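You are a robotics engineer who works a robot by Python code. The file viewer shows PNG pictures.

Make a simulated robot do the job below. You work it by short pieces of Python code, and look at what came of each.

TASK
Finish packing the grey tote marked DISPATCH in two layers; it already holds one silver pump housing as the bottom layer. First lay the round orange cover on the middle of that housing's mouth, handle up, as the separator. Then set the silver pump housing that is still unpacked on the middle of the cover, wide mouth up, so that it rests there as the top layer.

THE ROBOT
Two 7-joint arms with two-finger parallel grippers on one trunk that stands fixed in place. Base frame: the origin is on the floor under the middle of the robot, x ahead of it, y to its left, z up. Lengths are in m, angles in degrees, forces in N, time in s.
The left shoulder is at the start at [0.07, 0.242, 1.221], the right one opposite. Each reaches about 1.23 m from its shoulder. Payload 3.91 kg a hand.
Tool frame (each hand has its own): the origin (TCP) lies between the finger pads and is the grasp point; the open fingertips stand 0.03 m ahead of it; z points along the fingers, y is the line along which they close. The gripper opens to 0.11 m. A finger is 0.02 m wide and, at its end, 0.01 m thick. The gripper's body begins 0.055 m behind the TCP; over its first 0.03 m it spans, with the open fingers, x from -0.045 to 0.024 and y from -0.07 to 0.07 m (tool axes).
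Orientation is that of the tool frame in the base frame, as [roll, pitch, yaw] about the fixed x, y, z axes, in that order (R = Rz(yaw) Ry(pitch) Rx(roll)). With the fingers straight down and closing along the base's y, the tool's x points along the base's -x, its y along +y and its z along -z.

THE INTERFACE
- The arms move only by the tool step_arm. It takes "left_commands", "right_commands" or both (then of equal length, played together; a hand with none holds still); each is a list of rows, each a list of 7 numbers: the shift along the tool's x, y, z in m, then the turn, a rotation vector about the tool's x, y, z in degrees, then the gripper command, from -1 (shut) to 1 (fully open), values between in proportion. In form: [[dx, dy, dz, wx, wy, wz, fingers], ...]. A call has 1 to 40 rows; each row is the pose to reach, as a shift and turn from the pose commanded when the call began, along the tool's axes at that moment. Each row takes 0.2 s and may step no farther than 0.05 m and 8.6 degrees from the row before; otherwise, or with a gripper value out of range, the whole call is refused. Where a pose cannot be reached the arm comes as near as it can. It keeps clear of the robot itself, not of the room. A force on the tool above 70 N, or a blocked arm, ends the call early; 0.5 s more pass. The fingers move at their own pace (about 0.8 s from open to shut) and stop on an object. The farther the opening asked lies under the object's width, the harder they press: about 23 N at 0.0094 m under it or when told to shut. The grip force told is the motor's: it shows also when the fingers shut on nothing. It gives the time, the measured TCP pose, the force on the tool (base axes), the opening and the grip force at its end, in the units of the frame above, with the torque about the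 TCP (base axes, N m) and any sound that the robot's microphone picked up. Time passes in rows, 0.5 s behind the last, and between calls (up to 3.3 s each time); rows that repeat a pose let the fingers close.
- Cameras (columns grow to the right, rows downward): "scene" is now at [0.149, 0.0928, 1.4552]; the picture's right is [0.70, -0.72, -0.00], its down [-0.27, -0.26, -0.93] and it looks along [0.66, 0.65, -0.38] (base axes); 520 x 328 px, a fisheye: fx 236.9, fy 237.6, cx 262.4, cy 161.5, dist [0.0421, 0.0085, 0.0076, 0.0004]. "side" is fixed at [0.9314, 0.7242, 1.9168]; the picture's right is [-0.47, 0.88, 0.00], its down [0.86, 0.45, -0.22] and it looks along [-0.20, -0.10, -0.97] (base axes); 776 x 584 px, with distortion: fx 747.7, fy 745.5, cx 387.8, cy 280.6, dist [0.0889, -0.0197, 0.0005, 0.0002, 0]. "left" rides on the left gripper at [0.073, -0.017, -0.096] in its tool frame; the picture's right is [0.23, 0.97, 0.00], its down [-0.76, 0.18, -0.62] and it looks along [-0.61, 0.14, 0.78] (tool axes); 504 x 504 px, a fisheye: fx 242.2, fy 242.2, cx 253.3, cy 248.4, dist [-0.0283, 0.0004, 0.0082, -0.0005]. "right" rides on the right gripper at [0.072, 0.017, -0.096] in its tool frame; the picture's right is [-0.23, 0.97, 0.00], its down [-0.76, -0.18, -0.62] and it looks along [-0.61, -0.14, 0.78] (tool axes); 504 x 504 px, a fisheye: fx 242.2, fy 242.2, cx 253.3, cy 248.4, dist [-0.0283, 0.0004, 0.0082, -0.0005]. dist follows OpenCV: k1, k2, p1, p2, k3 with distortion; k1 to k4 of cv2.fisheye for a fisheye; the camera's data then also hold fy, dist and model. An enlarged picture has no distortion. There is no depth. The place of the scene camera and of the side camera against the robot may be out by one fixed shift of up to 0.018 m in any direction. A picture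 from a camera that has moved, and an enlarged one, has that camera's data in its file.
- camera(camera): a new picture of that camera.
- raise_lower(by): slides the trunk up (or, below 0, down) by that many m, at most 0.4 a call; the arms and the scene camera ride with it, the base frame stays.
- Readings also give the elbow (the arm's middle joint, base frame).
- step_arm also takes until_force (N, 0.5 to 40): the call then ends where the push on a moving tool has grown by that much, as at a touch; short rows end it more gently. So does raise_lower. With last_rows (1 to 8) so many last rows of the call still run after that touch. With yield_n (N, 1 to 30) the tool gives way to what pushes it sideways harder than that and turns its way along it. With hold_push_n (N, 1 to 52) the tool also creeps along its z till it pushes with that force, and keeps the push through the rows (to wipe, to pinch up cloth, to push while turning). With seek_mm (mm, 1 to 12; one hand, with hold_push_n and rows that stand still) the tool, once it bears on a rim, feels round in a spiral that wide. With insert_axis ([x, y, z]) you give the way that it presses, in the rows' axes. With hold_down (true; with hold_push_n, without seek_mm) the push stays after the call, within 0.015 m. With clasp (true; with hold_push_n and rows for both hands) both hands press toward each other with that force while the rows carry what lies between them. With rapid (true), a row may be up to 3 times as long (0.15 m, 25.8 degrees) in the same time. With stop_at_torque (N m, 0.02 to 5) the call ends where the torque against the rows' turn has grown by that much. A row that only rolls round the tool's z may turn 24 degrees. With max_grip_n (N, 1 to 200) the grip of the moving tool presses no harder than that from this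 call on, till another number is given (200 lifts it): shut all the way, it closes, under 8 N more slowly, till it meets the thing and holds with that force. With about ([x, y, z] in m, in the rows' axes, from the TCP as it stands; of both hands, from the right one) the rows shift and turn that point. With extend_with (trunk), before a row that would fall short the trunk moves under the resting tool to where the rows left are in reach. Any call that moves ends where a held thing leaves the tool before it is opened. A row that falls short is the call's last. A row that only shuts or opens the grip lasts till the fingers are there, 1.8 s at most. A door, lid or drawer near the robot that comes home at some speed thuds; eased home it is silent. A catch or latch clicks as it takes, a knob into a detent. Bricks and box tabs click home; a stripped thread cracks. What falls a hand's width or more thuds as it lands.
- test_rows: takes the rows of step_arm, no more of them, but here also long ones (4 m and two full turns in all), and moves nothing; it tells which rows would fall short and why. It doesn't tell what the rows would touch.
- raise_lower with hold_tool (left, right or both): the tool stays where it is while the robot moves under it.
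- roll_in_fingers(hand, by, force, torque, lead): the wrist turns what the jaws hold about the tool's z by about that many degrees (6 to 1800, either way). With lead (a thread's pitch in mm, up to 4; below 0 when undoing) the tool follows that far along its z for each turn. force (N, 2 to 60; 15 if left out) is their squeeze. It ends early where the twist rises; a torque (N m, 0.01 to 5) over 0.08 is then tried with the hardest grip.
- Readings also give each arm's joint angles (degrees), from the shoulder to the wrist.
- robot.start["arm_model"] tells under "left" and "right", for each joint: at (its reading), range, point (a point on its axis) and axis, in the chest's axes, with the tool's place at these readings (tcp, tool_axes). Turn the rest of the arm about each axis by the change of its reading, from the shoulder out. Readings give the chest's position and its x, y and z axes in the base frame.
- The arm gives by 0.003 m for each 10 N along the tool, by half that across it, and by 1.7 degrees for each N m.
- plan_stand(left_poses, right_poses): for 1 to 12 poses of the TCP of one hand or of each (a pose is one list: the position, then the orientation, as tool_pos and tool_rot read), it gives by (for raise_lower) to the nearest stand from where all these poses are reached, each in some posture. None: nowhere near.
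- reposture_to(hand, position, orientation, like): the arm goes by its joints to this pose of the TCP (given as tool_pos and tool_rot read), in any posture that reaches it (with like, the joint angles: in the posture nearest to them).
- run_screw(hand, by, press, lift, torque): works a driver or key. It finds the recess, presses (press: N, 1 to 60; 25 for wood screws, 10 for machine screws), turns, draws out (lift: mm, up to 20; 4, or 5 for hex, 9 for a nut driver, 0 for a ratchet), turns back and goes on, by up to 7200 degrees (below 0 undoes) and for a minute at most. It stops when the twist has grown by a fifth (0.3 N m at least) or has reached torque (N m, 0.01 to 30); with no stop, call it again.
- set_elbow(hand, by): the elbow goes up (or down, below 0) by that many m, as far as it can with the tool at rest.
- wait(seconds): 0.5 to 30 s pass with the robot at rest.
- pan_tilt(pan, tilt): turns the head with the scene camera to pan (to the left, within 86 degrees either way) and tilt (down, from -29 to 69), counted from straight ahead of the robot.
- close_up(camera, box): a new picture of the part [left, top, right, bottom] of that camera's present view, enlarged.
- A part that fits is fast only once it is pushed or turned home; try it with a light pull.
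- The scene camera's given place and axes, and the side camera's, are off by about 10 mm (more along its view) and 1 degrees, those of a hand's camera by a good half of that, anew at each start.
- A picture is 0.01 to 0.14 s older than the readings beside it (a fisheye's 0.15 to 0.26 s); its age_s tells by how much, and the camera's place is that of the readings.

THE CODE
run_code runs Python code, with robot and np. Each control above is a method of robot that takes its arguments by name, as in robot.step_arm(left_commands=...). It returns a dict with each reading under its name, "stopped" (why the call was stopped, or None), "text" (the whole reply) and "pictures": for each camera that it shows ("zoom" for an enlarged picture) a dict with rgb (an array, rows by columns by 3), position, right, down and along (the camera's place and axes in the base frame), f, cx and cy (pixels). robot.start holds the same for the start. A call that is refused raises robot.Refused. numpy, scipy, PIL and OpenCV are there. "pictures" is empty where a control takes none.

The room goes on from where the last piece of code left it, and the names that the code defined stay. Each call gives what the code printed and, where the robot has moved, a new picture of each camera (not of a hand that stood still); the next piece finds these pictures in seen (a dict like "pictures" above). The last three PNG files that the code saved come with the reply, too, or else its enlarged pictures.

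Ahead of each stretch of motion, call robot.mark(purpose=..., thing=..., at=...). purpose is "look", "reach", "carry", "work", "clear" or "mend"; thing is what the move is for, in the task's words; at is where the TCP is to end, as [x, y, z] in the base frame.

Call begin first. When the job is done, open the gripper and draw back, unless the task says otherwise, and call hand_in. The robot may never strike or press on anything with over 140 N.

Request:
begin()

```text
The code runs in /workdir/runs/start0.
clock: 0.0
left_tool_pos: [0.4447, 0.5401, 1.1617]
left_tool_rot: [-179.8, -0.1, -180.0]
left_wrist_force: [0.5, 0.1, 0.2]
left_ft_torque: [-0.02, -0.01, -0.02]
left_width: 0.1102
left_finger_force: 0.0
left_joint angles: [32.4, 115.1, -27.2, 132.6, 110.4, -81.2, 28.5]
left_elbow: [-0.0175, 0.738, 1.42]
right_tool_pos: [0.7309, 0.1298, 1.1817]
right_tool_rot: [-179.9, -0.1, -180.0]
right_wrist_force: [0.4, 0.7, 1.1]
right_ft_torque: [0.01, -0.01, 0.01]
right_width: 0.11
right_finger_force: 0.1
right_joint angles: [83.3, 11.5, -64.3, 94.1, 84.3, -114.4, 79.7]
right_elbow: [0.6057, -0.3179, 1.1762]
trunk travel left (down, up): [-0.666, 0.274]
chest position: [0.0092, 0.0064, 1.2187]
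chest axes: [[1.0, 0.0004, -0.0073], [-0.0004, 1.0, -0.0044], [0.0073, 0.0044, 1.0]]
head pan, tilt: [44.3, 21.7]
at 0 s; pictures: scene, right, left, side
```

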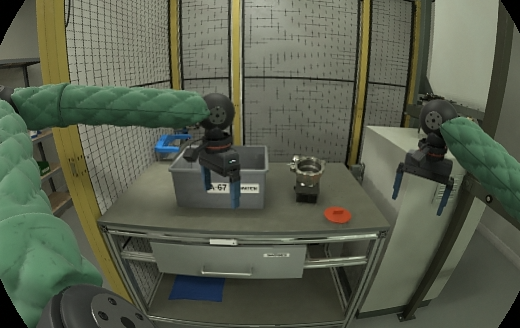

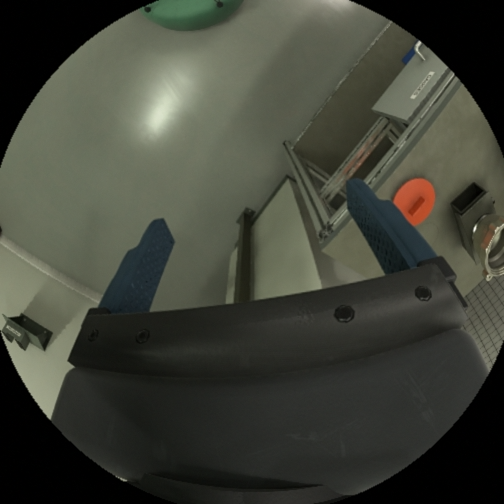

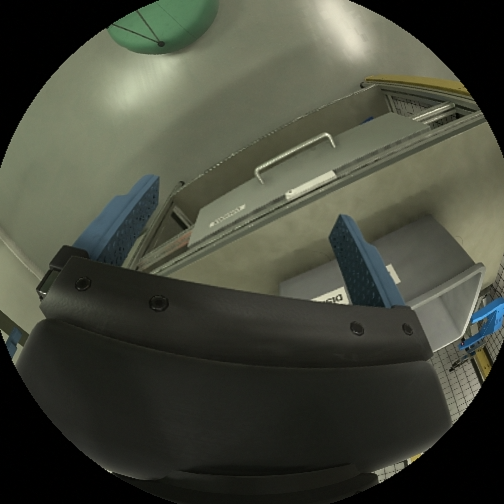

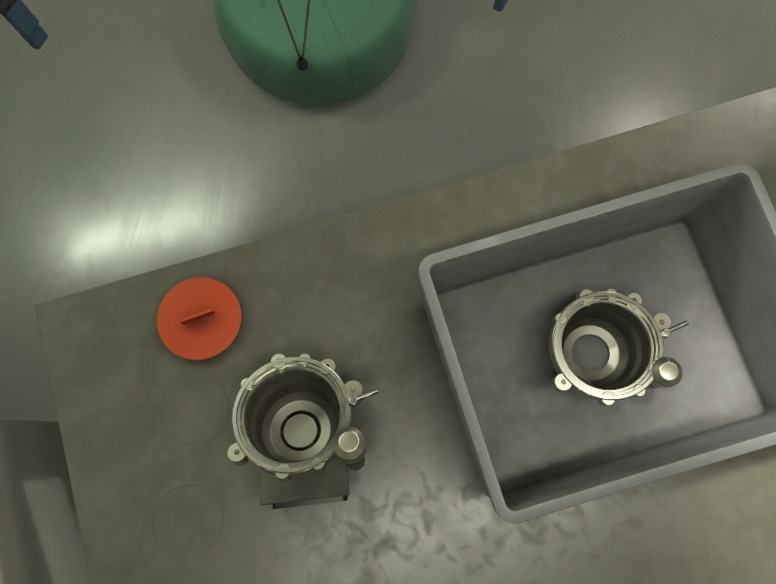

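```python
from PIL import Image
import cv2
print(robot.start.keys())
for k,p in robot.start['pictures'].items():
    print(k,{a:b for a,b in p.items() if a!='rgb'})
print(robot.start['arm_model'])
Z={}
def cu(name,cam,box):
    r=robot.close_up(camera=cam,box=box)
    p=r['pictures']['zoom']; Z[name]=p
    print(name,{a:b for a,b in p.items() if a!='rgb'},p['rgb'].shape)
    Image.fromarray(p['rgb']).save(name+'.png')
    return p
cu('s_house','side',[205,335,395,525])
cu('s_tote','side',[530,260,710,440])
cu('sc_house','scene',[280,145,365,230])
```

```text
dict_keys(['stopped', 'text', 'clock', 'left_tool_pos', 'left_tool_rot', 'left_wrist_force', 'left_ft_torque', 'left_width', 'left_finger_force', 'left_joint angles', 'left_elbow', 'right_tool_pos', 'right_tool_rot', 'right_wrist_force', 'right_ft_torque', 'right_width', 'right_finger_force', 'right_joint angles', 'right_elbow', 'trunk travel left (down, up)', 'chest position', 'chest axes', 'head pan, tilt', 'pictures', 'arm_model'])
scene {'position': array([0.149 , 0.0928, 1.4552]), 'right': array([ 0.6988, -0.7153, -0.0019]), 'down': array([-0.2707, -0.2619, -0.9264]), 'along': array([ 0.6621,  0.6479, -0.3766]), 'f': 236.9, 'cx': 262.4, 'cy': 161.5, 'fy': 237.6, 'dist': array([0.0421, 0.0085, 0.0076, 0.0004]), 'model': 'fisheye', 'age_s': 0.189}
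right {'position': array([0.6579, 0.1466, 1.2786]), 'right': array([ 2.264e-01,  9.740e-01, -9.000e-04]), 'down': array([ 0.7622, -0.1767,  0.6228]), 'along': array([ 0.6064, -0.1417, -0.7824]), 'f': 242.2, 'cx': 253.3, 'cy': 248.4, 'fy': 242.2, 'dist': array([-0.0283,  0.0004,  0.0082, -0.0005]), 'model': 'fisheye', 'age_s': 0.248}
left {'position': array([0.3714, 0.5222, 1.2568]), 'right': array([-2.283e-01,  9.736e-01, -9.000e-04]), 'down': array([0.7619, 0.1793, 0.6224]), 'along': array([ 0.6061,  0.1415, -0.7827]), 'f': 242.2, 'cx': 253.3, 'cy': 248.4, 'fy': 242.2, 'dist': array([-0.0283,  0.0004,  0.0082, -0.0005]), 'model': 'fisheye', 'age_s': 0.189}
side {'position': array([0.9314, 0.7242, 1.9168]), 'right': array([-0.4667,  0.8844,  0.    ]), 'down': array([ 0.8619,  0.4549, -0.224 ]), 'along': array([-0.1981, -0.1045, -0.9746]), 'f': 747.7, 'cx': 387.8, 'cy': 280.6, 'fy': 745.5, 'dist': array([ 0.0889, -0.0197,  0.0005,  0.0002,  0.    ]), 'model': 'radial', 'age_s': 0.079}
{'left': {'at': [32.43, 115.11, -27.22, 132.62, 110.38, -81.23, 28.5], 'range': [[-66.0, 170.0], [-23.0, 147.0], [-147.0, 147.0], [2.0, 144.0], [-164.0, 164.0], [-115.0, 115.0], [-172.0, 172.0]], 'point': [[0.0611, 0.1505, 0.0019], [0.0611, 0.2371, 0.0022], [0.0238, 0.3838, 0.0607], [-0.0273, 0.7332, 0.2022], [0.13, 0.6877, 0.1923], [0.4256, 0.5283, 0.1432], [0.4263, 0.5287, 0.0882]], 'axis': [[0.0, -1.0, -0.0044], [0.8401, -0.0024, 0.5424], [0.2302, -0.9039, -0.3604], [0.0524, 0.3814, -0.9229], [-0.8709, 0.4697, 0.1446], [-0.4763, -0.8792, -0.013], [-0.0133, -0.0076, 0.9999]], 'slides': [False, False, False, False, False, False, False], 'tcp': [0.4281, 0.5297, -0.0467], 'tool_axes': [[-0.9999, -0.0008, -0.0133], [-0.0009, 1.0, 0.0076], [0.0133, 0.0076, -0.9999]]}, 'right': {'at': [83.3, 11.54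, -64.31, 94.09, 84.27, -114.37, 79.71], 'range': [[-66.0, 170.0], [-23.0, 147.0], [-147.0, 147.0], [2.0, 144.0], [-164.0, 164.0], [-115.0, 115.0], [-172.0, 172.0]], 'point': [[0.0611, -0.1612, 0.0005], [0.0611, -0.2479, 0.0001], [0.2191, -0.2802, -0.0174], [0.5962, -0.3231, -0.043], [0.6579, -0.1854, 0.0215], [0.7111, 0.1177, 0.1646], [0.7118, 0.1181, 0.1096]], 'axis': [[0.0, -1.0, -0.0044], [-0.1094, 0.0044, -0.994], [0.9739, -0.1995, -0.1081], [0.0124, -0.4286, 0.9034], [0.1566, 0.8931, 0.4216], [0.9839, -0.1783, 0.0123], [0.0138, 0.0075, -0.9999]], 'slides': [False, False, False, False, False, False, False], 'tcp': [0.7137, 0.1192, -0.0254], 'tool_axes': [[-0.9999, -0.0003, -0.0138], [-0.0004, 1.0, 0.0075], [0.0138, 0.0075, -0.9999]]}}
s_house {'position': array([0.9314, 0.7242, 1.9168]), 'right': array([-0.4667,  0.8844,  0.    ]), 'down': array([ 0.8619,  0.4549, -0.224 ]), 'along': array([-0.1981, -0.1045, -0.9746]), 'f': 2314.8, 'cx': 658.2, 'cy': -168.1, 'age_s': 0.079} (584, 776, 3)
s_tote {'position': array([0.9314, 0.7242, 1.9168]), 'right': array([-0.4667,  0.8844,  0.    ]), 'down': array([ 0.8619,  0.4549, -0.224 ]), 'along': array([-0.1981, -0.1045, -0.9746]), 'f': 2434.5, 'cx': -358.2, 'cy': 67.0, 'age_s': 0.079} (584, 776, 3)
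sc_house {'position': array([0.149 , 0.0928, 1.4552]), 'right': array([ 0.6988, -0.7153, -0.0019]), 'down': array([-0.2707, -0.2619, -0.9264]), 'along': array([ 0.6621,  0.6479, -0.3766]), 'f': 1315.1, 'cx': -98.5, 'cy': 102.5, 'age_s': 0.189} (520, 520, 3)
at 0 s; pictures: s_house.png, s_tote.png, sc_house.png
```

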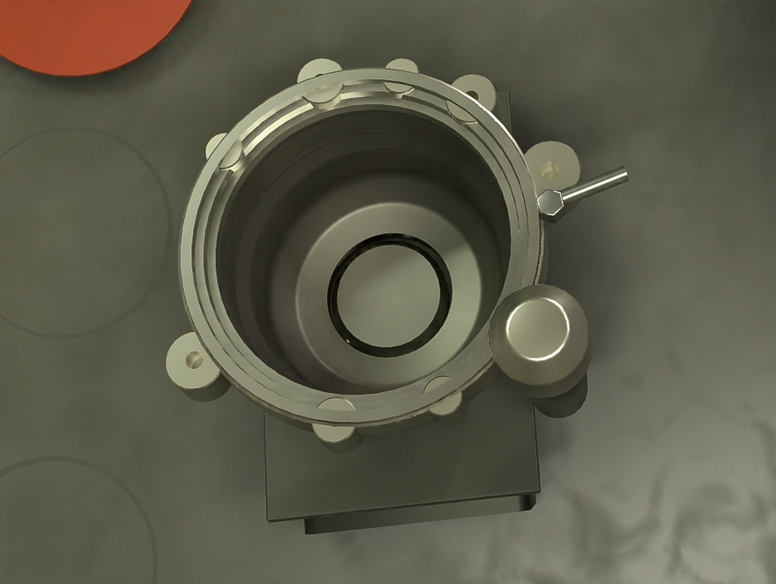

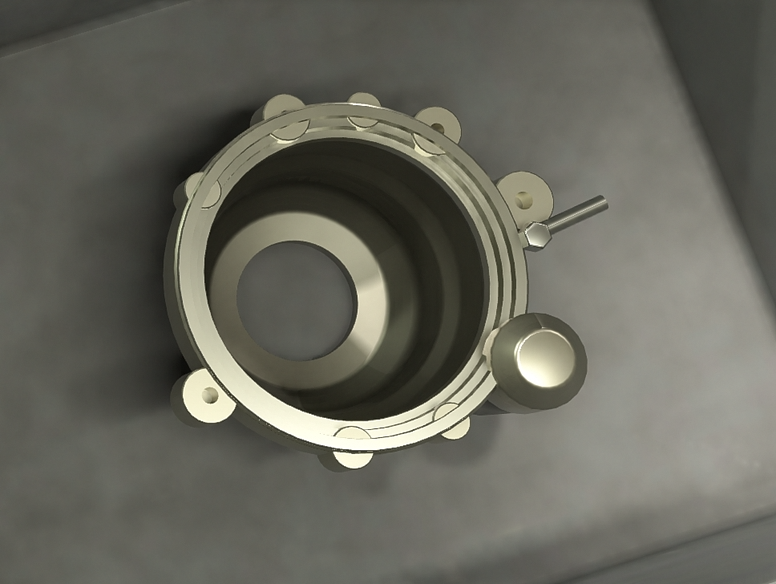

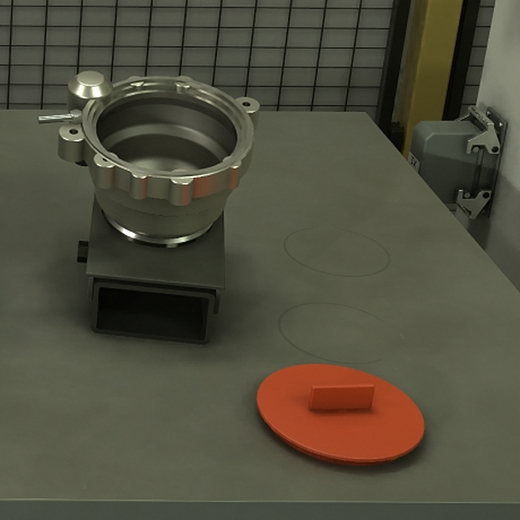

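```python
cu('s_cover','side',[140,260,260,380])
cu('sc_tote','scene',[165,125,280,240])
cu('r_cover','right',[380,160,504,290])
```

```text
s_cover {'position': array([0.9314, 0.7242, 1.9168]), 'right': array([-0.4667,  0.8844,  0.    ]), 'down': array([ 0.8619,  0.4549, -0.224 ]), 'along': array([-0.1981, -0.1045, -0.9746]), 'f': 3640.8, 'cx': 1295.5, 'cy': 100.2, 'age_s': 0.079} (584, 776, 3)
sc_tote {'position': array([0.149 , 0.0928, 1.4552]), 'right': array([ 0.6988, -0.7153, -0.0019]), 'down': array([-0.2707, -0.2619, -0.9264]), 'along': array([ 0.6621,  0.6479, -0.3766]), 'f': 991.9, 'cx': 443.6, 'cy': 162.1, 'age_s': 0.189} (520, 520, 3)
r_cover {'position': array([0.6579, 0.1466, 1.2786]), 'right': array([ 2.264e-01,  9.740e-01, -9.000e-04]), 'down': array([ 0.7622, -0.1767,  0.6228]), 'along': array([ 0.6064, -0.1417, -0.7824]), 'f': 369.7, 'cx': -216.2, 'cy': 323.3, 'age_s': 0.248} (504, 504, 3)
at 0 s; pictures: s_cover.png, sc_tote.png, r_cover.png
```

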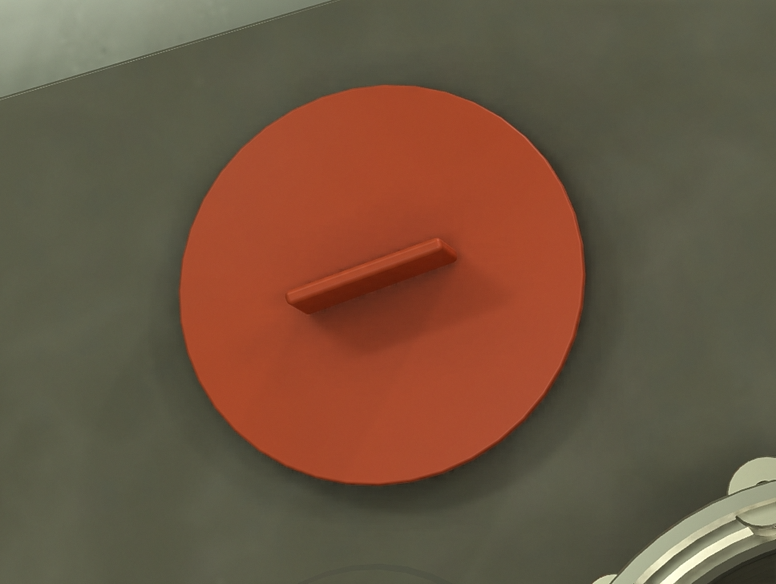

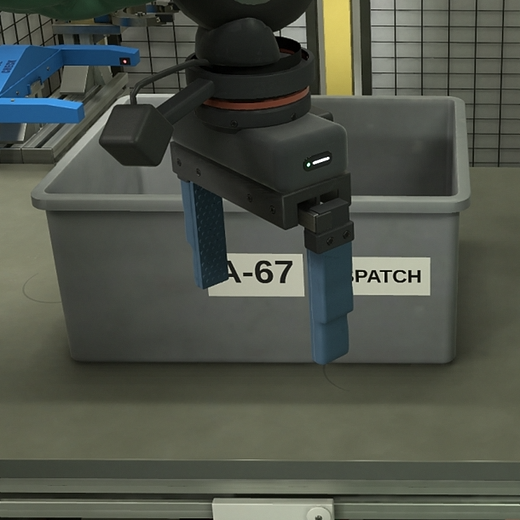

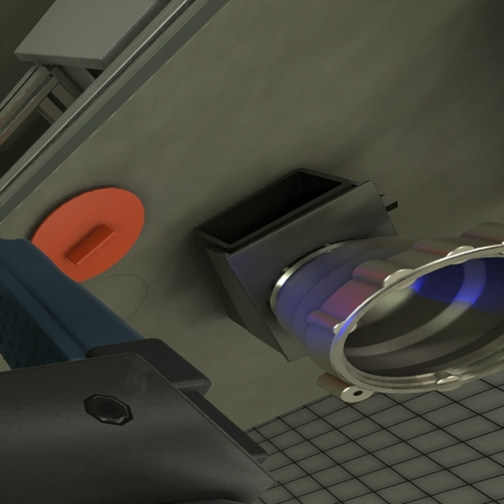

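```python
cu('sc_house2','scene',[284,152,336,204])
cu('sc_cover','scene',[315,192,361,238])
cu('l_tote','left',[300,190,504,394])
```

```text
sc_house2 {'position': array([0.149 , 0.0928, 1.4552]), 'right': array([ 0.6988, -0.7153, -0.0019]), 'down': array([-0.2707, -0.2619, -0.9264]), 'along': array([ 0.6621,  0.6479, -0.3766]), 'f': 1939.8, 'cx': -141.7, 'cy': 119.3, 'age_s': 0.189} (520, 520, 3)
sc_cover {'position': array([0.149 , 0.0928, 1.4552]), 'right': array([ 0.6988, -0.7153, -0.0019]), 'down': array([-0.2707, -0.2619, -0.9264]), 'along': array([ 0.6621,  0.6479, -0.3766]), 'f': 1939.8, 'cx': -398.7, 'cy': -206.7, 'age_s': 0.189} (520, 520, 3)
l_tote {'position': array([0.3714, 0.5222, 1.2568]), 'right': array([-2.283e-01,  9.736e-01, -9.000e-04]), 'down': array([0.7619, 0.1793, 0.6224]), 'along': array([ 0.6061,  0.1415, -0.7827]), 'f': 195.8, 'cx': 83.9, 'cy': 83.9, 'age_s': 0.189} (504, 504, 3)
at 0 s; pictures: sc_house2.png, sc_cover.png, l_tote.png
```

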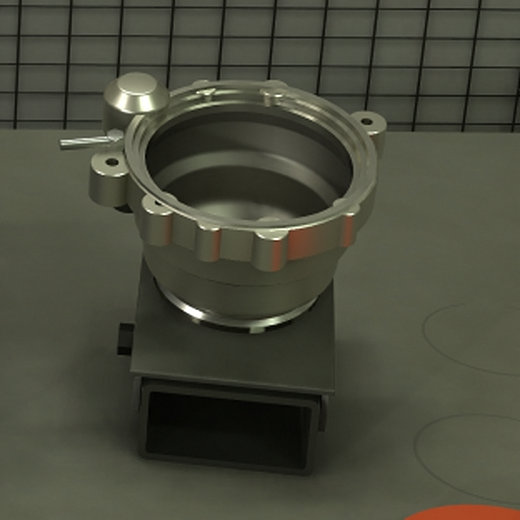

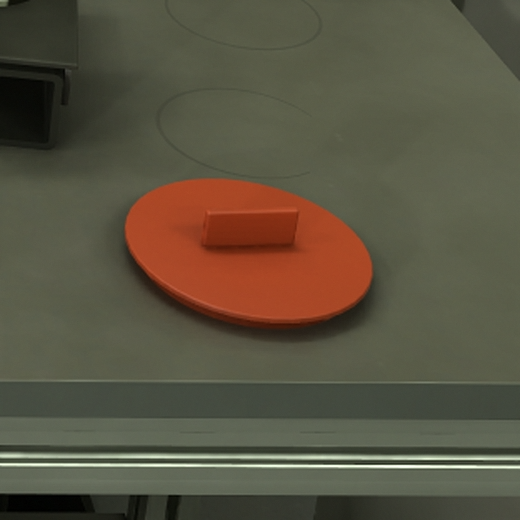

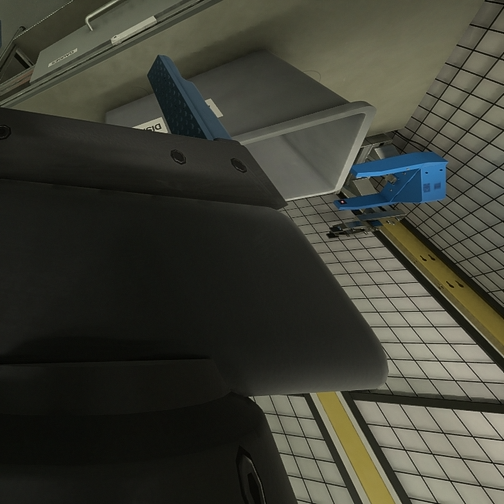

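```python
from scipy.spatial.transform import Rotation as Rot
from scipy.optimize import least_squares
np.set_printoptions(precision=4,suppress=True,linewidth=150)
def camR(p):
    M=np.array([p['right'],p['down'],p['along']],float).T
    u,s,vt=np.linalg.svd(M); return u@vt
def Kof(p): return np.array([[p['f'],0,p['cx']],[0,p.get('fy',p['f']),p['cy']],[0,0,1.]])
def ray(p,uv):
    uv=np.array(uv,float).reshape(-1,1,2)
    m=p.get('model')
    if m=='fisheye': n=cv2.fisheye.undistortPoints(uv,Kof(p),np.array(p['dist'],float))
    elif m=='radial': n=cv2.undistortPoints(uv,Kof(p),np.array(p['dist'],float))
    else: n=(uv-[p['cx'],p['cy']])/[p['f'],p.get('fy',p['f'])]
    n=n.reshape(-1,2); d=np.c_[n,np.ones(len(n))]@camR(p).T
    d/=np.linalg.norm(d,axis=1)[:,None]
    return np.array(p['position'],float),(d[0] if len(d)==1 else d)
def proj(p,X):
    X=np.array(X,float).reshape(-1,3); c=(X-p['position'])@camR(p)
    m=p.get('model')
    if m=='fisheye': uv=cv2.fisheye.projectPoints(c.reshape(-1,1,3),np.zeros(3),np.zeros(3),Kof(p),np.array(p['dist'],float))[0]
    elif m=='radial': uv=cv2.projectPoints(c.reshape(-1,1,3),np.zeros(3),np.zeros(3),Kof(p),np.array(p['dist'],float))[0]
    else: uv=c[:,:2]/c[:,2:]*[p['f'],p.get('fy',p['f'])]+[p['cx'],p['cy']]
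    return uv.reshape(-1,2)
def onz(p,uv,z):
    o,d=ray(p,uv); d=np.atleast_2d(d); r=o+d*((z-o[2])/d[:,2])[:,None]
    return r[0] if len(r)==1 else r
def tri(*obs):
    A=np.zeros((3,3));b=np.zeros(3);L=[]
    for p,uv in obs:
        o,d=ray(p,uv);M=np.eye(3)-np.outer(d,d);A+=M;b+=M@o;L.append((o,M))
    X=np.linalg.solve(A,b); return X,np.array([np.linalg.norm(M@(X-o)) for o,M in L])
S=robot.start['pictures']
print('handle end A',tri((Z['s_cover'],(289,298)),(Z['sc_cover'],(297,210)),(Z['r_cover'],(66,255))))
print('handle end B',tri((Z['s_cover'],(440,243)),(Z['sc_cover'],(206,211)),(Z['r_cover'],(107,226))))
print('handle end A',tri((Z['s_cover'],(289,298)),(Z['sc_cover'],(297,210))))
print('handle end B',tri((Z['s_cover'],(440,243)),(Z['sc_cover'],(206,211))))
print('cap',tri((Z['s_house'],(538,329)),(Z['sc_house2'],(137,81))))
print('lug',tri((Z['s_house'],(194,360)),(Z['sc_house2'],(367,121))),tri((Z['s_house'],(194,360)),(Z['sc_house2'],(367,121)),(Z['r_cover'],(356,394))))
print('lug2',tri((Z['s_house'],(550,169)),(Z['sc_house2'],(111,162))))
print('pin',tri((Z['s_house'],(626,173)),(Z['sc_house2'],(61,145))))
print('tote corner FR',tri((S['side'],(422,260)),(Z['sc_tote'],(468,200))))
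print('tote corner FL',tri((S['side'],(754,166)),(Z['sc_tote'],(33,196))))
print('tote corner BR',tri((S['side'],(506,520)),(Z['sc_tote'],(463,98))))
print('table corner',tri((S['side'],(34,305)),(S['scene'],(389,226))))
print('stand corner',tri((Z['s_house'],(509,90)),(Z['sc_house2'],(131,372))))
```

```text
handle end A (array([0.9103, 0.3957, 0.933 ]), array([0.005 , 0.0078, 0.0059]))
handle end B (array([0.8796, 0.4249, 0.9356]), array([0.0059, 0.0063, 0.0038]))
handle end A (array([0.912 , 0.3974, 0.9375]), array([0.0054, 0.0054]))
handle end B (array([0.8799, 0.4265, 0.939 ]), array([0.0055, 0.0055]))
cap (array([0.9457, 0.6742, 1.0804]), array([0.0085, 0.0085]))
lug (array([1.0117, 0.5704, 1.0663]), array([0.0071, 0.0071])) (array([1.0109, 0.5707, 1.0666]), array([0.0065, 0.0078, 0.0014]))
lug2 (array([0.893 , 0.6496, 1.0567]), array([0.0082, 0.0082]))
pin (array([0.8821, 0.6749, 1.0624]), array([0.0089, 0.0089]))
tote corner FR (array([0.7323, 0.6499, 1.0924]), array([0.012, 0.012]))
tote corner FL (array([0.4646, 0.9341, 1.0985]), array([0.0132, 0.0132]))
tote corner BR (array([0.9419, 0.8549, 1.0907]), array([0.013, 0.013]))
table corner (array([0.9788, 0.2099, 0.9076]), array([0.0007, 0.0007]))
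stand corner (array([0.8674, 0.6113, 0.9585]), array([0.0082, 0.0082]))
at 0 s; pictures: none, as the robot has not moved
```

```python
cu('s_rf','side',[0,0,130,98])
cu('sc_rf','scene',[385,155,460,230])
cu('sc_lf','scene',[195,158,250,213])
```

```text
s_rf {'position': array([0.9314, 0.7242, 1.9168]), 'right': array([-0.4667,  0.8844,  0.    ]), 'down': array([ 0.8619,  0.4549, -0.224 ]), 'along': array([-0.1981, -0.1045, -0.9746]), 'f': 4489.7, 'cx': 2281.7, 'cy': 1656.4, 'age_s': 0.079} (584, 776, 3)
sc_rf {'position': array([0.149 , 0.0928, 1.4552]), 'right': array([ 0.6988, -0.7153, -0.0019]), 'down': array([-0.2707, -0.2619, -0.9264]), 'along': array([ 0.6621,  0.6479, -0.3766]), 'f': 1008.7, 'cx': -566.4, 'cy': 89.2, 'age_s': 0.189} (520, 520, 3)
sc_lf {'position': array([0.149 , 0.0928, 1.4552]), 'right': array([ 0.6988, -0.7153, -0.0019]), 'down': array([-0.2707, -0.2619, -0.9264]), 'along': array([ 0.6621,  0.6479, -0.3766]), 'f': 1939.8, 'cx': 597.3, 'cy': 55.8, 'age_s': 0.189} (520, 520, 3)
at 0 s; pictures: s_rf.png, sc_rf.png, sc_lf.png
```

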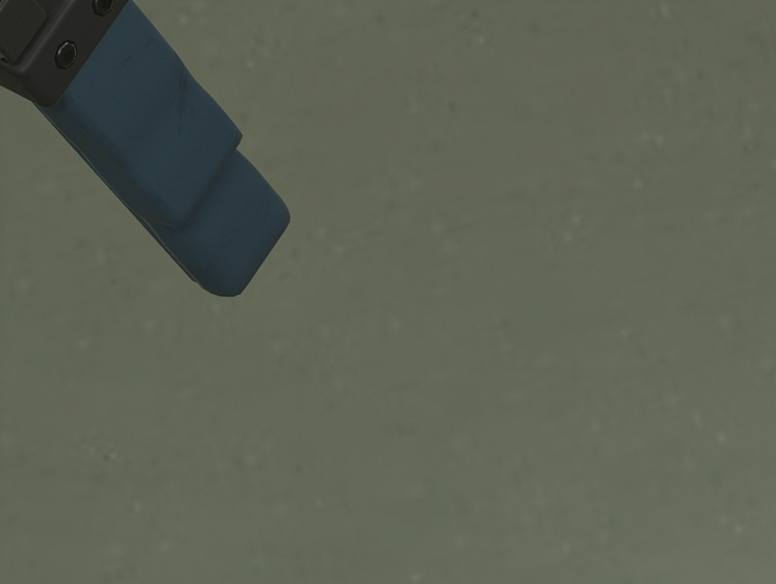

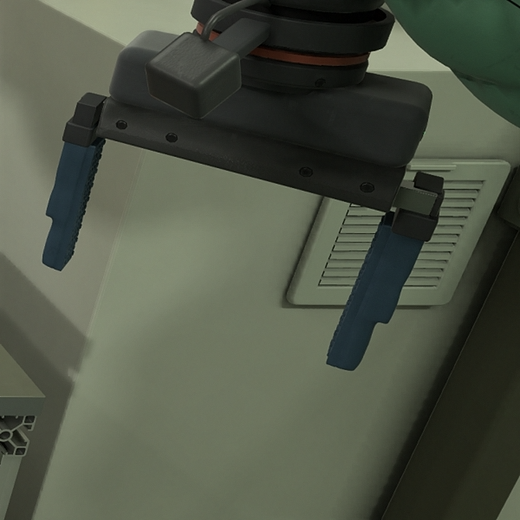

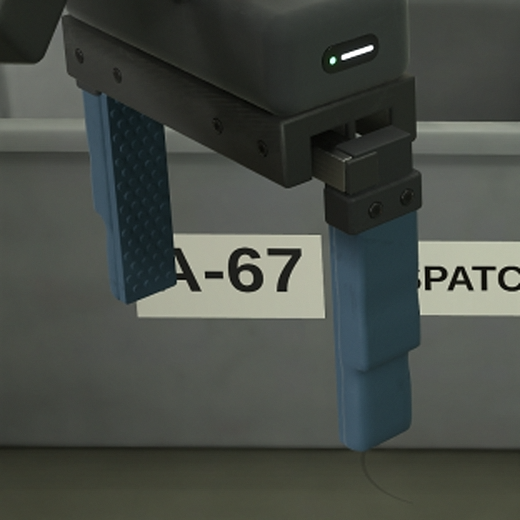

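```python
cu('s_lf','side',[435,0,565,98])
cu('l_f1','left',[70,160,190,280])
cu('l_f2','left',[300,200,420,320])
```

```text
s_lf {'position': array([0.9314, 0.7242, 1.9168]), 'right': array([-0.4667,  0.8844,  0.    ]), 'down': array([ 0.8619,  0.4549, -0.224 ]), 'along': array([-0.1981, -0.1045, -0.9746]), 'f': 4505.2, 'cx': -281.2, 'cy': 1676.2, 'age_s': 0.079} (584, 776, 3)
l_f1 {'position': array([0.3714, 0.5222, 1.2568]), 'right': array([-0.2283,  0.9736, -0.0009]), 'down': array([0.7619, 0.1793, 0.6224]), 'along': array([ 0.6061,  0.1415, -0.7827]), 'f': 657.1, 'cx': 680.7, 'cy': 360.7, 'age_s': 0.189} (504, 504, 3)
l_f2 {'position': array([0.3714, 0.5222, 1.2568]), 'right': array([-0.2283,  0.9736, -0.0009]), 'down': array([0.7619, 0.1793, 0.6224]), 'along': array([ 0.6061,  0.1415, -0.7827]), 'f': 743.6, 'cx': -145.8, 'cy': 204.4, 'age_s': 0.189} (504, 504, 3)
at 0 s; pictures: s_lf.png, l_f1.png, l_f2.png
```

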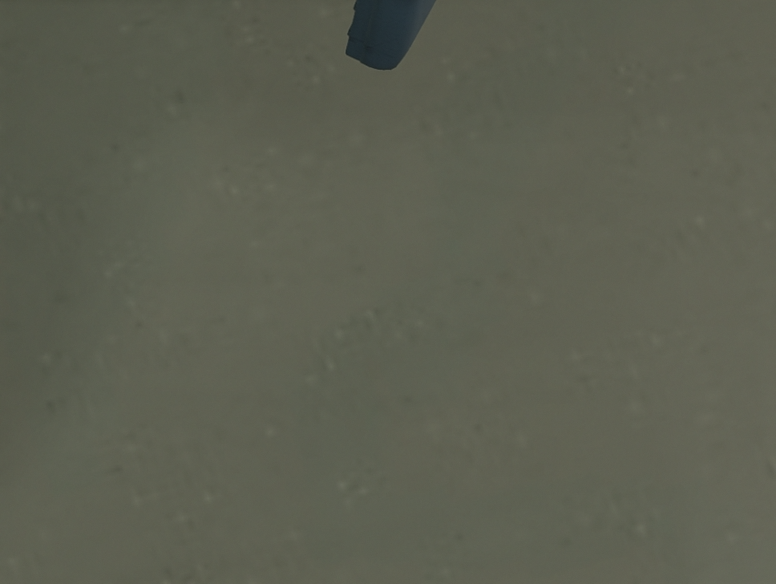

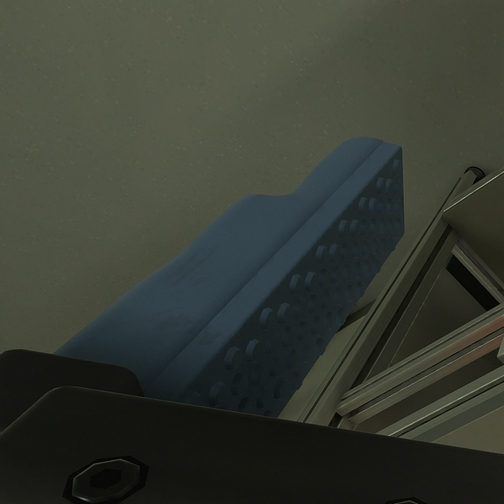

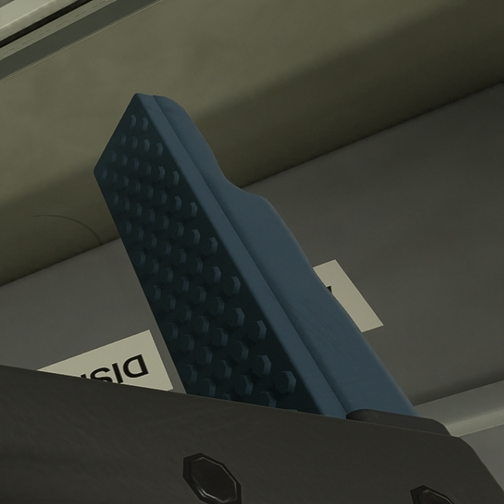

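```python
def pose(r,h='left'):
    return np.array(r[h+'_tool_pos'],float),Rot.from_euler('xyz',r[h+'_tool_rot'],degrees=True).as_matrix()
def tips(r,h,sgn,w=None):
    P,R=pose(r,h); w=r[h+'_width']/2 if w is None else w
    L=np.array([[.01,sgn*w,.03],[-.01,sgn*w,.03],[.01,sgn*(w+.01),.03],[-.01,sgn*(w+.01),.03]])
    return L@R.T+P
st=robot.start
for n,h,s in [('s_rf','right',1),('sc_rf','right',1),('sc_rf','right',-1),('sc_lf','left',1),('sc_lf','left',-1),('s_lf','left',1),('l_f1','left',-1),('l_f2','left',1)]:
    print(n,h,s,proj(Z[n],tips(st,h,s)).round(0).tolist())
cu('s_house_c','side',[235,365,365,495])
cu('sc_house3','scene',[288,160,328,200])
cu('r_house','right',[455,195,504,285])
```

```text
s_rf right 1 [[266.0, 297.0], [207.0, 383.0], [311.0, 320.0], [252.0, 406.0]]
sc_rf right 1 [[44.0, 276.0], [55.0, 262.0], [24.0, 269.0], [35.0, 256.0]]
sc_rf right -1 [[300.0, 364.0], [305.0, 345.0], [327.0, 373.0], [331.0, 354.0]]
sc_lf left 1 [[113.0, 333.0], [164.0, 311.0], [96.0, 322.0], [147.0, 301.0]]
sc_lf left -1 [[322.0, 466.0], [375.0, 439.0], [343.0, 480.0], [397.0, 452.0]]
s_lf left 1 [[323.0, 79.0], [278.0, 161.0], [369.0, 101.0], [324.0, 183.0]]
l_f1 left -1 [[426.0, 179.0], [427.0, 264.0], [374.0, 168.0], [379.0, 255.0]]
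l_f2 left 1 [[141.0, 120.0], [98.0, 197.0], [187.0, 129.0], [141.0, 206.0]]
s_house_c {'position': array([0.9314, 0.7242, 1.9168]), 'right': array([-0.4667,  0.8844,  0.    ]), 'down': array([ 0.8619,  0.4549, -0.224 ]), 'along': array([-0.1981, -0.1045, -0.9746]), 'f': 3377.4, 'cx': 782.6, 'cy': -380.5, 'age_s': 0.079} (584, 776, 3)
sc_house3 {'position': array([0.149 , 0.0928, 1.4552]), 'right': array([ 0.6988, -0.7153, -0.0019]), 'down': array([-0.2707, -0.2619, -0.9264]), 'along': array([ 0.6621,  0.6479, -0.3766]), 'f': 1939.8, 'cx': -122.2, 'cy': 104.3, 'age_s': 0.189} (520, 520, 3)
r_house {'position': array([0.6579, 0.1466, 1.2786]), 'right': array([ 0.2264,  0.974 , -0.0009]), 'down': array([ 0.7622, -0.1767,  0.6228]), 'along': array([ 0.6064, -0.1417, -0.7824]), 'f': 721.4, 'cx': -817.6, 'cy': 297.8, 'age_s': 0.248} (504, 504, 3)
at 0 s; pictures: s_house_c.png, sc_house3.png, r_house.png
```

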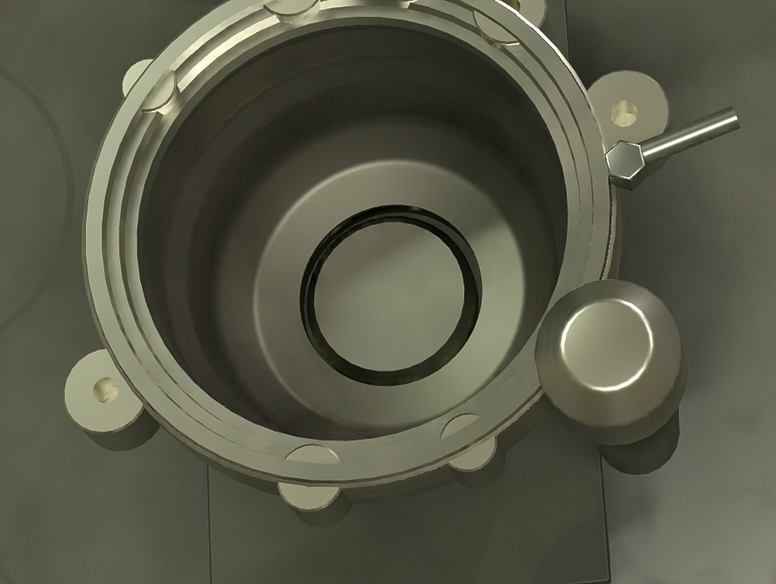

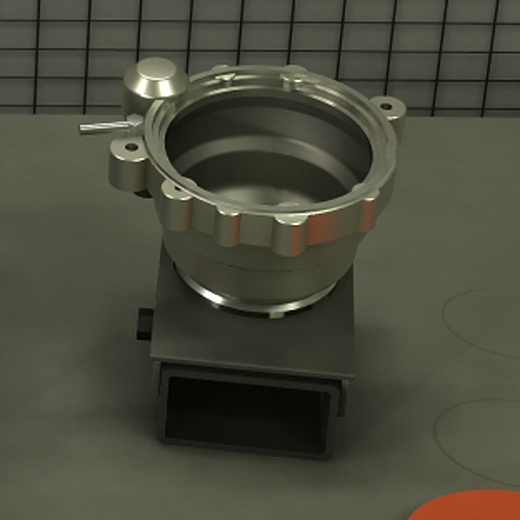

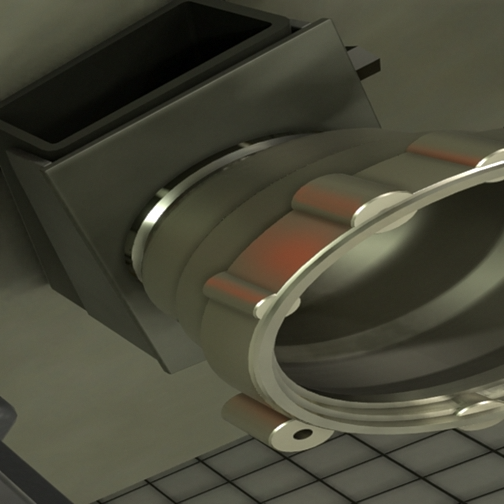

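```python
CAMS=['scene','side','left','right']
def camof(n): return {'s':'side','sc':'scene','l':'left','r':'right'}[n.split('_')[0]]
Z['s_0']=S['side'];Z['sc_0']=S['scene'];Z['l_0']=S['left'];Z['r_0']=S['right']
def corr(p,c):
    R=camR(p); q=dict(p); q['position']=np.array(p['position'])+R@c[:3]
    R2=R@Rot.from_rotvec(c[3:]).as_matrix(); q['right'],q['down'],q['along']=R2.T; return q
OBS={ # name: [(img,uv,sigma px)]
'hA':[('s_cover',(288,297),3),('sc_cover',(298,210),1.5),('r_cover',(65,255),1.5)],
'hB':[('s_cover',(441,243),3),('sc_cover',(205,211),1.5),('r_cover',(105,226),2)],
'cap':[('s_house',(538,329),2),('sc_house2',(137,81),1.5)],
'lug':[('s_house',(194,360),1.5),('sc_house2',(367,121),1),('r_house',(303,434),1.5)],
'lug2':[('s_house',(550,169),2),('sc_house2',(111,162),1)],
'pin':[('s_house',(626,173),2),('sc_house2',(61,145),2)],
'stFL':[('s_house',(509,90),2),('sc_house2',(131,372),1.5),('r_house',(330,19),2)],
'stFR':[('sc_house2',(335,390),1.5),('r_house',(47,168),2)],
'stBR':[('s_house',(267,519),2),('r_house',(168,372),2)],
'tFR':[('s_0',(421,262),2),('sc_tote',(468,200),4)],
'tFL':[('s_0',(753,167),2),('sc_tote',(34,196),4),('l_tote',(373,105),3)],
'tBR':[('s_0',(506,520),2),('sc_tote',(462,98),4)],
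'tab':[('s_0',(34,305),1),('sc_rf',(45,396),2)],
'lab1':[('sc_tote',(209,296),1.5),('l_f2',(335,260),2)],
'lab2':[('sc_lf',(326,316),2),('l_f2',(149,330),4)],
}
# tool-fixed points: (img, reading, hand, local xyz, uv, sigma in m)
TOBS=[]
def addtip(img,r,h,sx,sy,uv,sig=.0006,out=0.):
    TOBS.append((img,pose(r,h),np.array([sx*.01,sy*(r[h+'_width']/2+out),.03]),uv,sig))
addtip('l_f1',st,'left',1,-1,(402,147));addtip('l_f1',st,'left',-1,-1,(404,234))
addtip('l_f2',st,'left',1,1,(137,93));addtip('l_f2',st,'left',-1,1,(94,171))
addtip('sc_lf',st,'left',1,1,(126,305),.001);addtip('sc_lf',st,'left',-1,1,(177,283),.001)
addtip('sc_lf',st,'left',0,-1,(386,442),.0012,.009)
addtip('s_lf',st,'left',-1,1,(346,54),.001)
addtip('s_rf',st,'right',0,1,(266,258),.0012,.009)
addtip('sc_rf',st,'right',1,1,(60,271),.0012);addtip('sc_rf',st,'right',1,-1,(326,364),.0012)
C={k:np.zeros(6) for k in CAMS}; PT={}
def cp(n): return corr(Z[n],C[camof(n)])
def BA(verbose=True):
    names=list(OBS)
    x0=np.r_[np.concatenate([C[k] for k in CAMS]),np.concatenate([tri(*[(cp(i),uv) for i,uv,s in OBS[n]])[0] for n in names])]
    def f(x,lab=None):
        c={k:x[6*i:6*i+6] for i,k in enumerate(CAMS)}; cache={}
        def P(n):
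            if n not in cache: cache[n]=corr(Z[n],c[camof(n)])
            return cache[n]
        r=[]
        for k in CAMS:
            s=np.array([.01,.01,.013,.012,.012,.012]) if k in('scene','side') else np.array([.004,.004,.005,.007,.007,.007])
            r.append(c[k]/s)
        for j,n in enumerate(names):
            X=x[24+3*j:27+3*j]
            for i,uv,s in OBS[n]:
                e=(proj(P(i),X)[0]-uv); d=np.linalg.norm(X-P(i)['position']); se=np.hypot(s,0.0003/d*Z[i]['f'])
                r.append(e/se)
                if lab is not None and np.abs(e/se).max()>1.5: lab.append((n,i,e.round(1)))
        for i,(Pp,R),L,uv,s in TOBS:
            X=Pp+R@L;o,d=ray(P(i),uv);v=X-o;e=v-d*(v@d);r.append(e/s)
            if lab is not None: lab.append(('tool',i,(e*1000).round(1)))
        return np.concatenate(r)
    s=least_squares(f,x0,x_scale=0.01,loss='soft_l1',f_scale=2)
    cov=np.linalg.inv(s.jac.T@s.jac);sd=np.sqrt(np.diag(cov))
    for i,k in enumerate(CAMS):
        C[k]=s.x[6*i:6*i+6]
        if verbose: print(k,C[k][:3]*1000,np.degrees(C[k][3:]))
    for j,n in enumerate(names):
        PT[n]=s.x[24+3*j:27+3*j]
        if verbose: print(n,PT[n],(sd[24+3*j:27+3*j]*1000).round(1))
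    lab=[];f(s.x,lab)
    if verbose:
        for l in lab: print(l)
    print('cost',s.cost)
BA()
```

```text
scene [-4.0667 11.2272  4.9448] [ 0.3382 -0.2418 -0.7713]
side [-3.3277  4.478  26.1698] [-0.4121 -0.3841 -0.0721]
left [2.1304 4.8799 4.996 ] [-0.0478  0.194   0.0138]
right [7.9584 3.2992 4.9585] [ 0.0496 -0.2048 -0.1496]
hA [0.9196 0.4022 0.9308] [1.9 1.5 2.8]
hB [0.8878 0.4317 0.9317] [1.8 1.5 2.6]
cap [0.9482 0.6768 1.0755] [1.7 1.5 3.2]
lug [1.0139 0.5751 1.0637] [1.7 1.6 3. ]
lug2 [0.897  0.6526 1.0507] [1.6 1.4 2.8]
pin [0.886  0.6774 1.056 ] [1.6 1.5 3. ]
stFL [0.8738 0.6144 0.9523] [1.7 1.6 3. ]
stFR [0.9281 0.528  0.9553] [3.  2.4 3.4]
stBR [1.0587 0.6158 0.989 ] [2.2 1.8 3.4]
tFR [0.7397 0.6538 1.0814] [2.4 2.3 4.1]
tFL [0.4672 0.9321 1.0777] [2.3 2.9 3.2]
tBR [0.9411 0.8557 1.0845] [2.7 2.8 6.3]
tab [0.9889 0.2137 0.9024] [2.5 2.  3.2]
lab1 [0.5681 0.8171 0.9843] [ 7.4 11.8  9.5]
lab2 [0.6225 0.7414 0.995 ] [6.4 7.8 6.6]
('hA', 'sc_cover', array([-0.1,  2.4]))
('hA', 'r_cover', array([6.2, 7. ]))
('hB', 'r_cover', array([7.1, 2.6]))
('stFL', 'r_house', array([-0.4, -4.4]))
('tool', 'l_f1', array([-0.3,  0. , -0.2]))
('tool', 'l_f1', array([0.5, 0.2, 0.2]))
('tool', 'l_f2', array([-0.4, -0.1, -0.2]))
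('tool', 'l_f2', array([ 0.4, -0.1,  0.2]))
('tool', 'sc_lf', array([-0. , -0.1, -0.2]))
('tool', 'sc_lf', array([ 0.1, -0.5, -0.7]))
('tool', 'sc_lf', array([-0.2,  1. ,  1. ]))
('tool', 's_lf', array([-0.2,  0.1,  0.1]))
('tool', 's_rf', array([ 0.5, -0.1, -0.1]))
('tool', 'sc_rf', array([-0.1, -0.7, -0.3]))
('tool', 'sc_rf', array([0.2, 1.3, 0.2]))
cost 35.176667773582906
at 0 s; pictures: none, as the robot has not moved
```

```python
OBS['hA'][2]=('r_cover',(73,264),2);OBS['hB'][2]=('r_cover',(113,231),2)
BA()
from scipy.ndimage import map_coordinates,gaussian_filter
def basis(n):
    n=np.array(n,float)/np.linalg.norm(n);u=np.array([1.,0,0]);u-=n*(u@n);u/=np.linalg.norm(u);return u,np.cross(n,u),n
def circ(c,n,r,a=None):
    u,v,n=basis(n);a=np.radians(np.arange(0,360,3) if a is None else np.array(a,float))
    return np.array(c)+r*(np.outer(np.cos(a),u)+np.outer(np.sin(a),v))
def onplane(p,uv,c,n):
    o,d=ray(p,uv);d=np.atleast_2d(d);return o+d*(((np.array(c)-o)@n)/(d@n))[:,None]
def orange_contour(n):
    im=Z[n]['rgb'].astype(float); m=((im[...,0]-im[...,1])>0.25*im[...,0])&(im[...,0]>70)
    cs,_=cv2.findContours(m.astype(np.uint8),cv2.RETR_EXTERNAL,cv2.CHAIN_APPROX_NONE)
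    return max(cs,key=cv2.contourArea).reshape(-1,2).astype(float)
def fit2d(X):
    s=least_squares(lambda x:np.hypot(X[:,0]-x[0],X[:,1]-x[1])-x[2],[*X[:,:2].mean(0),.05],loss='soft_l1',f_scale=.0003);return s.x,np.std(s.fun)
for z in (.905,.91,.915,.92):
    print(z,[fit2d(onz(cp(n),orange_contour(n),z)) for n in('s_cover','sc_cover')])
def show(n,curves,out=None,scale=1):
    im=cv2.resize(np.ascontiguousarray(Z[n]['rgb']),None,fx=scale,fy=scale,interpolation=cv2.INTER_CUBIC)
    cols=[(0,255,0),(255,0,255),(0,255,255),(255,255,0),(255,0,0),(80,80,255)]
    for i,X in enumerate(curves):
        for u,v in proj(cp(n),X):
            if abs(u)<5000 and abs(v)<5000: cv2.circle(im,(int(round((u+.5)*scale-.5)),int(round((v+.5)*scale-.5))),1,cols[i%6],-1)
    Image.fromarray(im).save((out or n+'_ov')+'.png')
rim={'s_house':[(180,258),(190,196),(240,122),(300,82),(360,68),(430,78),(500,122),(535,185),(541,240),(490,365),(420,410),(365,423),(290,413),(230,374),(192,320)],
'sc_house2':[(124,150),(140,187),(185,217),(240,229),(300,226),(350,205),(377,165),(365,125),(320,94),(240,81),(180,90)],
'r_house':[(249,355),(257,385),(290,412),(350,430),(420,432),(480,166),(420,192),(340,240),(275,300)]}
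def fitcirc(data,x0):
    def f(x):
        n=np.array([x[3],x[4],1]);n/=np.linalg.norm(n);r=[]
        for k,uv in data.items():
            X=onplane(cp(k),uv,x[:3],n);r.append(np.linalg.norm(X-x[:3],axis=1)-x[5])
        return np.concatenate(r)*1000
    s=least_squares(f,x0,x_scale=.01,loss='soft_l1');n=np.array([s.x[3],s.x[4],1]);n/=np.linalg.norm(n)
    return s.x[:3],n,s.x[5],s.fun
Hc,Hn,Hr,res=fitcirc(rim,[.945,.6,1.05,-.15,-.1,.065]);print(Hc,Hn,np.degrees(np.arccos(Hn[2])),Hr,res.round(1))
n=np.cross(PT['stBR']-PT['stFR'],PT['stFL']-PT['stFR']);print('stand n',n/np.linalg.norm(n), (Hc-PT['stFR'])@Hn,(Hc-PT['stBR'])@Hn)
trim=[(175,280),(190,205),(250,129),(330,102),(400,107),(470,146),(515,210),(528,280),(490,388),(430,436),(380,451),(300,447),(240,414),(195,360)]
for z in (.98,.99,1.0):print(z,fit2d(onz(cp('s_tote'),trim,z)))
print(fit2d(onz(cp('s_tote'),[(236,300),(296,240),(357,300),(296,361)],.91)))
for k in rim: show(k,[circ(Hc,Hn,Hr)])
```

```text
scene [-4.034   9.4349  5.446 ] [ 0.1647 -0.2457 -0.7593]
side [-3.5362  4.0783 25.6304] [-0.4503 -0.3595 -0.1026]
left [2.1026 4.9765 5.0166] [-0.0043  0.2095 -0.0038]
right [2.2432 0.5161 2.7281] [ 0.1358 -0.2049  0.0715]
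hA [0.9201 0.4025 0.9303] [1.8 1.5 2.6]
hB [0.8881 0.4318 0.9308] [1.8 1.4 2.5]
cap [0.9484 0.6771 1.0739] [1.7 1.5 3.1]
lug [1.0144 0.5751 1.062 ] [1.7 1.5 2.9]
lug2 [0.8972 0.6528 1.0492] [1.5 1.4 2.7]
pin [0.8861 0.6776 1.0545] [1.6 1.5 2.9]
stFL [0.8734 0.6145 0.9507] [1.7 1.5 2.9]
stFR [0.9271 0.5271 0.9538] [2.8 2.3 3.3]
stBR [1.0594 0.6158 0.9866] [2.2 1.8 3.4]
tFR [0.7395 0.6539 1.0805] [2.4 2.3 4.1]
tFL [0.4669 0.9324 1.0773] [2.3 2.9 3.1]
tBR [0.9413 0.8564 1.0825] [2.7 2.8 6.2]
tab [0.9894 0.2135 0.9011] [2.5 2.  3.2]
lab1 [0.5698 0.8202 0.9814] [ 7.5 12.   9.6]
lab2 [0.6234 0.7426 0.9932] [6.4 7.9 6.7]
('tool', 'l_f1', array([-0.3,  0. , -0.2]))
('tool', 'l_f1', array([0.5, 0.2, 0.2]))
('tool', 'l_f2', array([-0.4, -0.1, -0.2]))
('tool', 'l_f2', array([ 0.4, -0.1,  0.2]))
('tool', 'sc_lf', array([-0. , -0.1, -0.2]))
('tool', 'sc_lf', array([ 0.1, -0.4, -0.6]))
('tool', 'sc_lf', array([-0.2,  0.9,  0.9]))
('tool', 's_lf', array([-0.2,  0. ,  0.1]))
('tool', 's_rf', array([ 0.3, -0.1,  0. ]))
('tool', 'sc_rf', array([-0.1, -0.9, -0.4]))
('tool', 'sc_rf', array([0.1, 1.2, 0. ]))
cost 12.710296423418667
0.905 [(array([0.9041, 0.415 , 0.0558]), np.float64(0.00011030665620140781)), (array([0.9121, 0.4211, 0.0578]), np.float64(0.0015633379253325234))]
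0.91 [(array([0.9042, 0.4165, 0.0555]), np.float64(0.00010974721786181021)), (array([0.905 , 0.4181, 0.0573]), np.float64(0.0015486701781604337))]
0.915 [(array([0.9043, 0.418 , 0.0552]), np.float64(0.00010918777992702892)), (array([0.8979, 0.4151, 0.0568]), np.float64(0.0015340024664384246))]
0.92 [(array([0.9045, 0.4196, 0.0549]), np.float64(0.00010862834238697102)), (array([0.8908, 0.4121, 0.0562]), np.float64(0.0015193347641725087))]
[0.9511 0.6053 1.0538] [-0.2134 -0.1157  0.9701] 14.04659215352201 0.06483200710908613 [-0.3 -0.1 -0.4  0.2  0.4  0.   0.4 -0.1 -0.7  0.5  0.2  0.3  0.1 -0.5 -0.1 -0.6 -0.1  0.7  0.1 -0.  -0.5 -0.1  1.5  2.  -0.2  0.   1.6  0.8 -1.1
 -1.5 -0.5  0.2 -0.6 -0.8  0.4]
stand n [-0.1884 -0.0813  0.9787] 0.08283553049097503 0.08947691235576397
0.98 (array([0.7012, 0.8937, 0.0663]), np.float64(0.0013581098666425983))
0.99 (array([0.7037, 0.8918, 0.0656]), np.float64(0.001343224842776136))
1.0 (array([0.7062, 0.8899, 0.0649]), np.float64(0.001328339961375952))
(array([0.7036, 0.8919, 0.0244]), np.float64(7.470100475276401e-05))
at 0 s; pictures: s_house_ov.png, sc_house2_ov.png, r_house_ov.png
```

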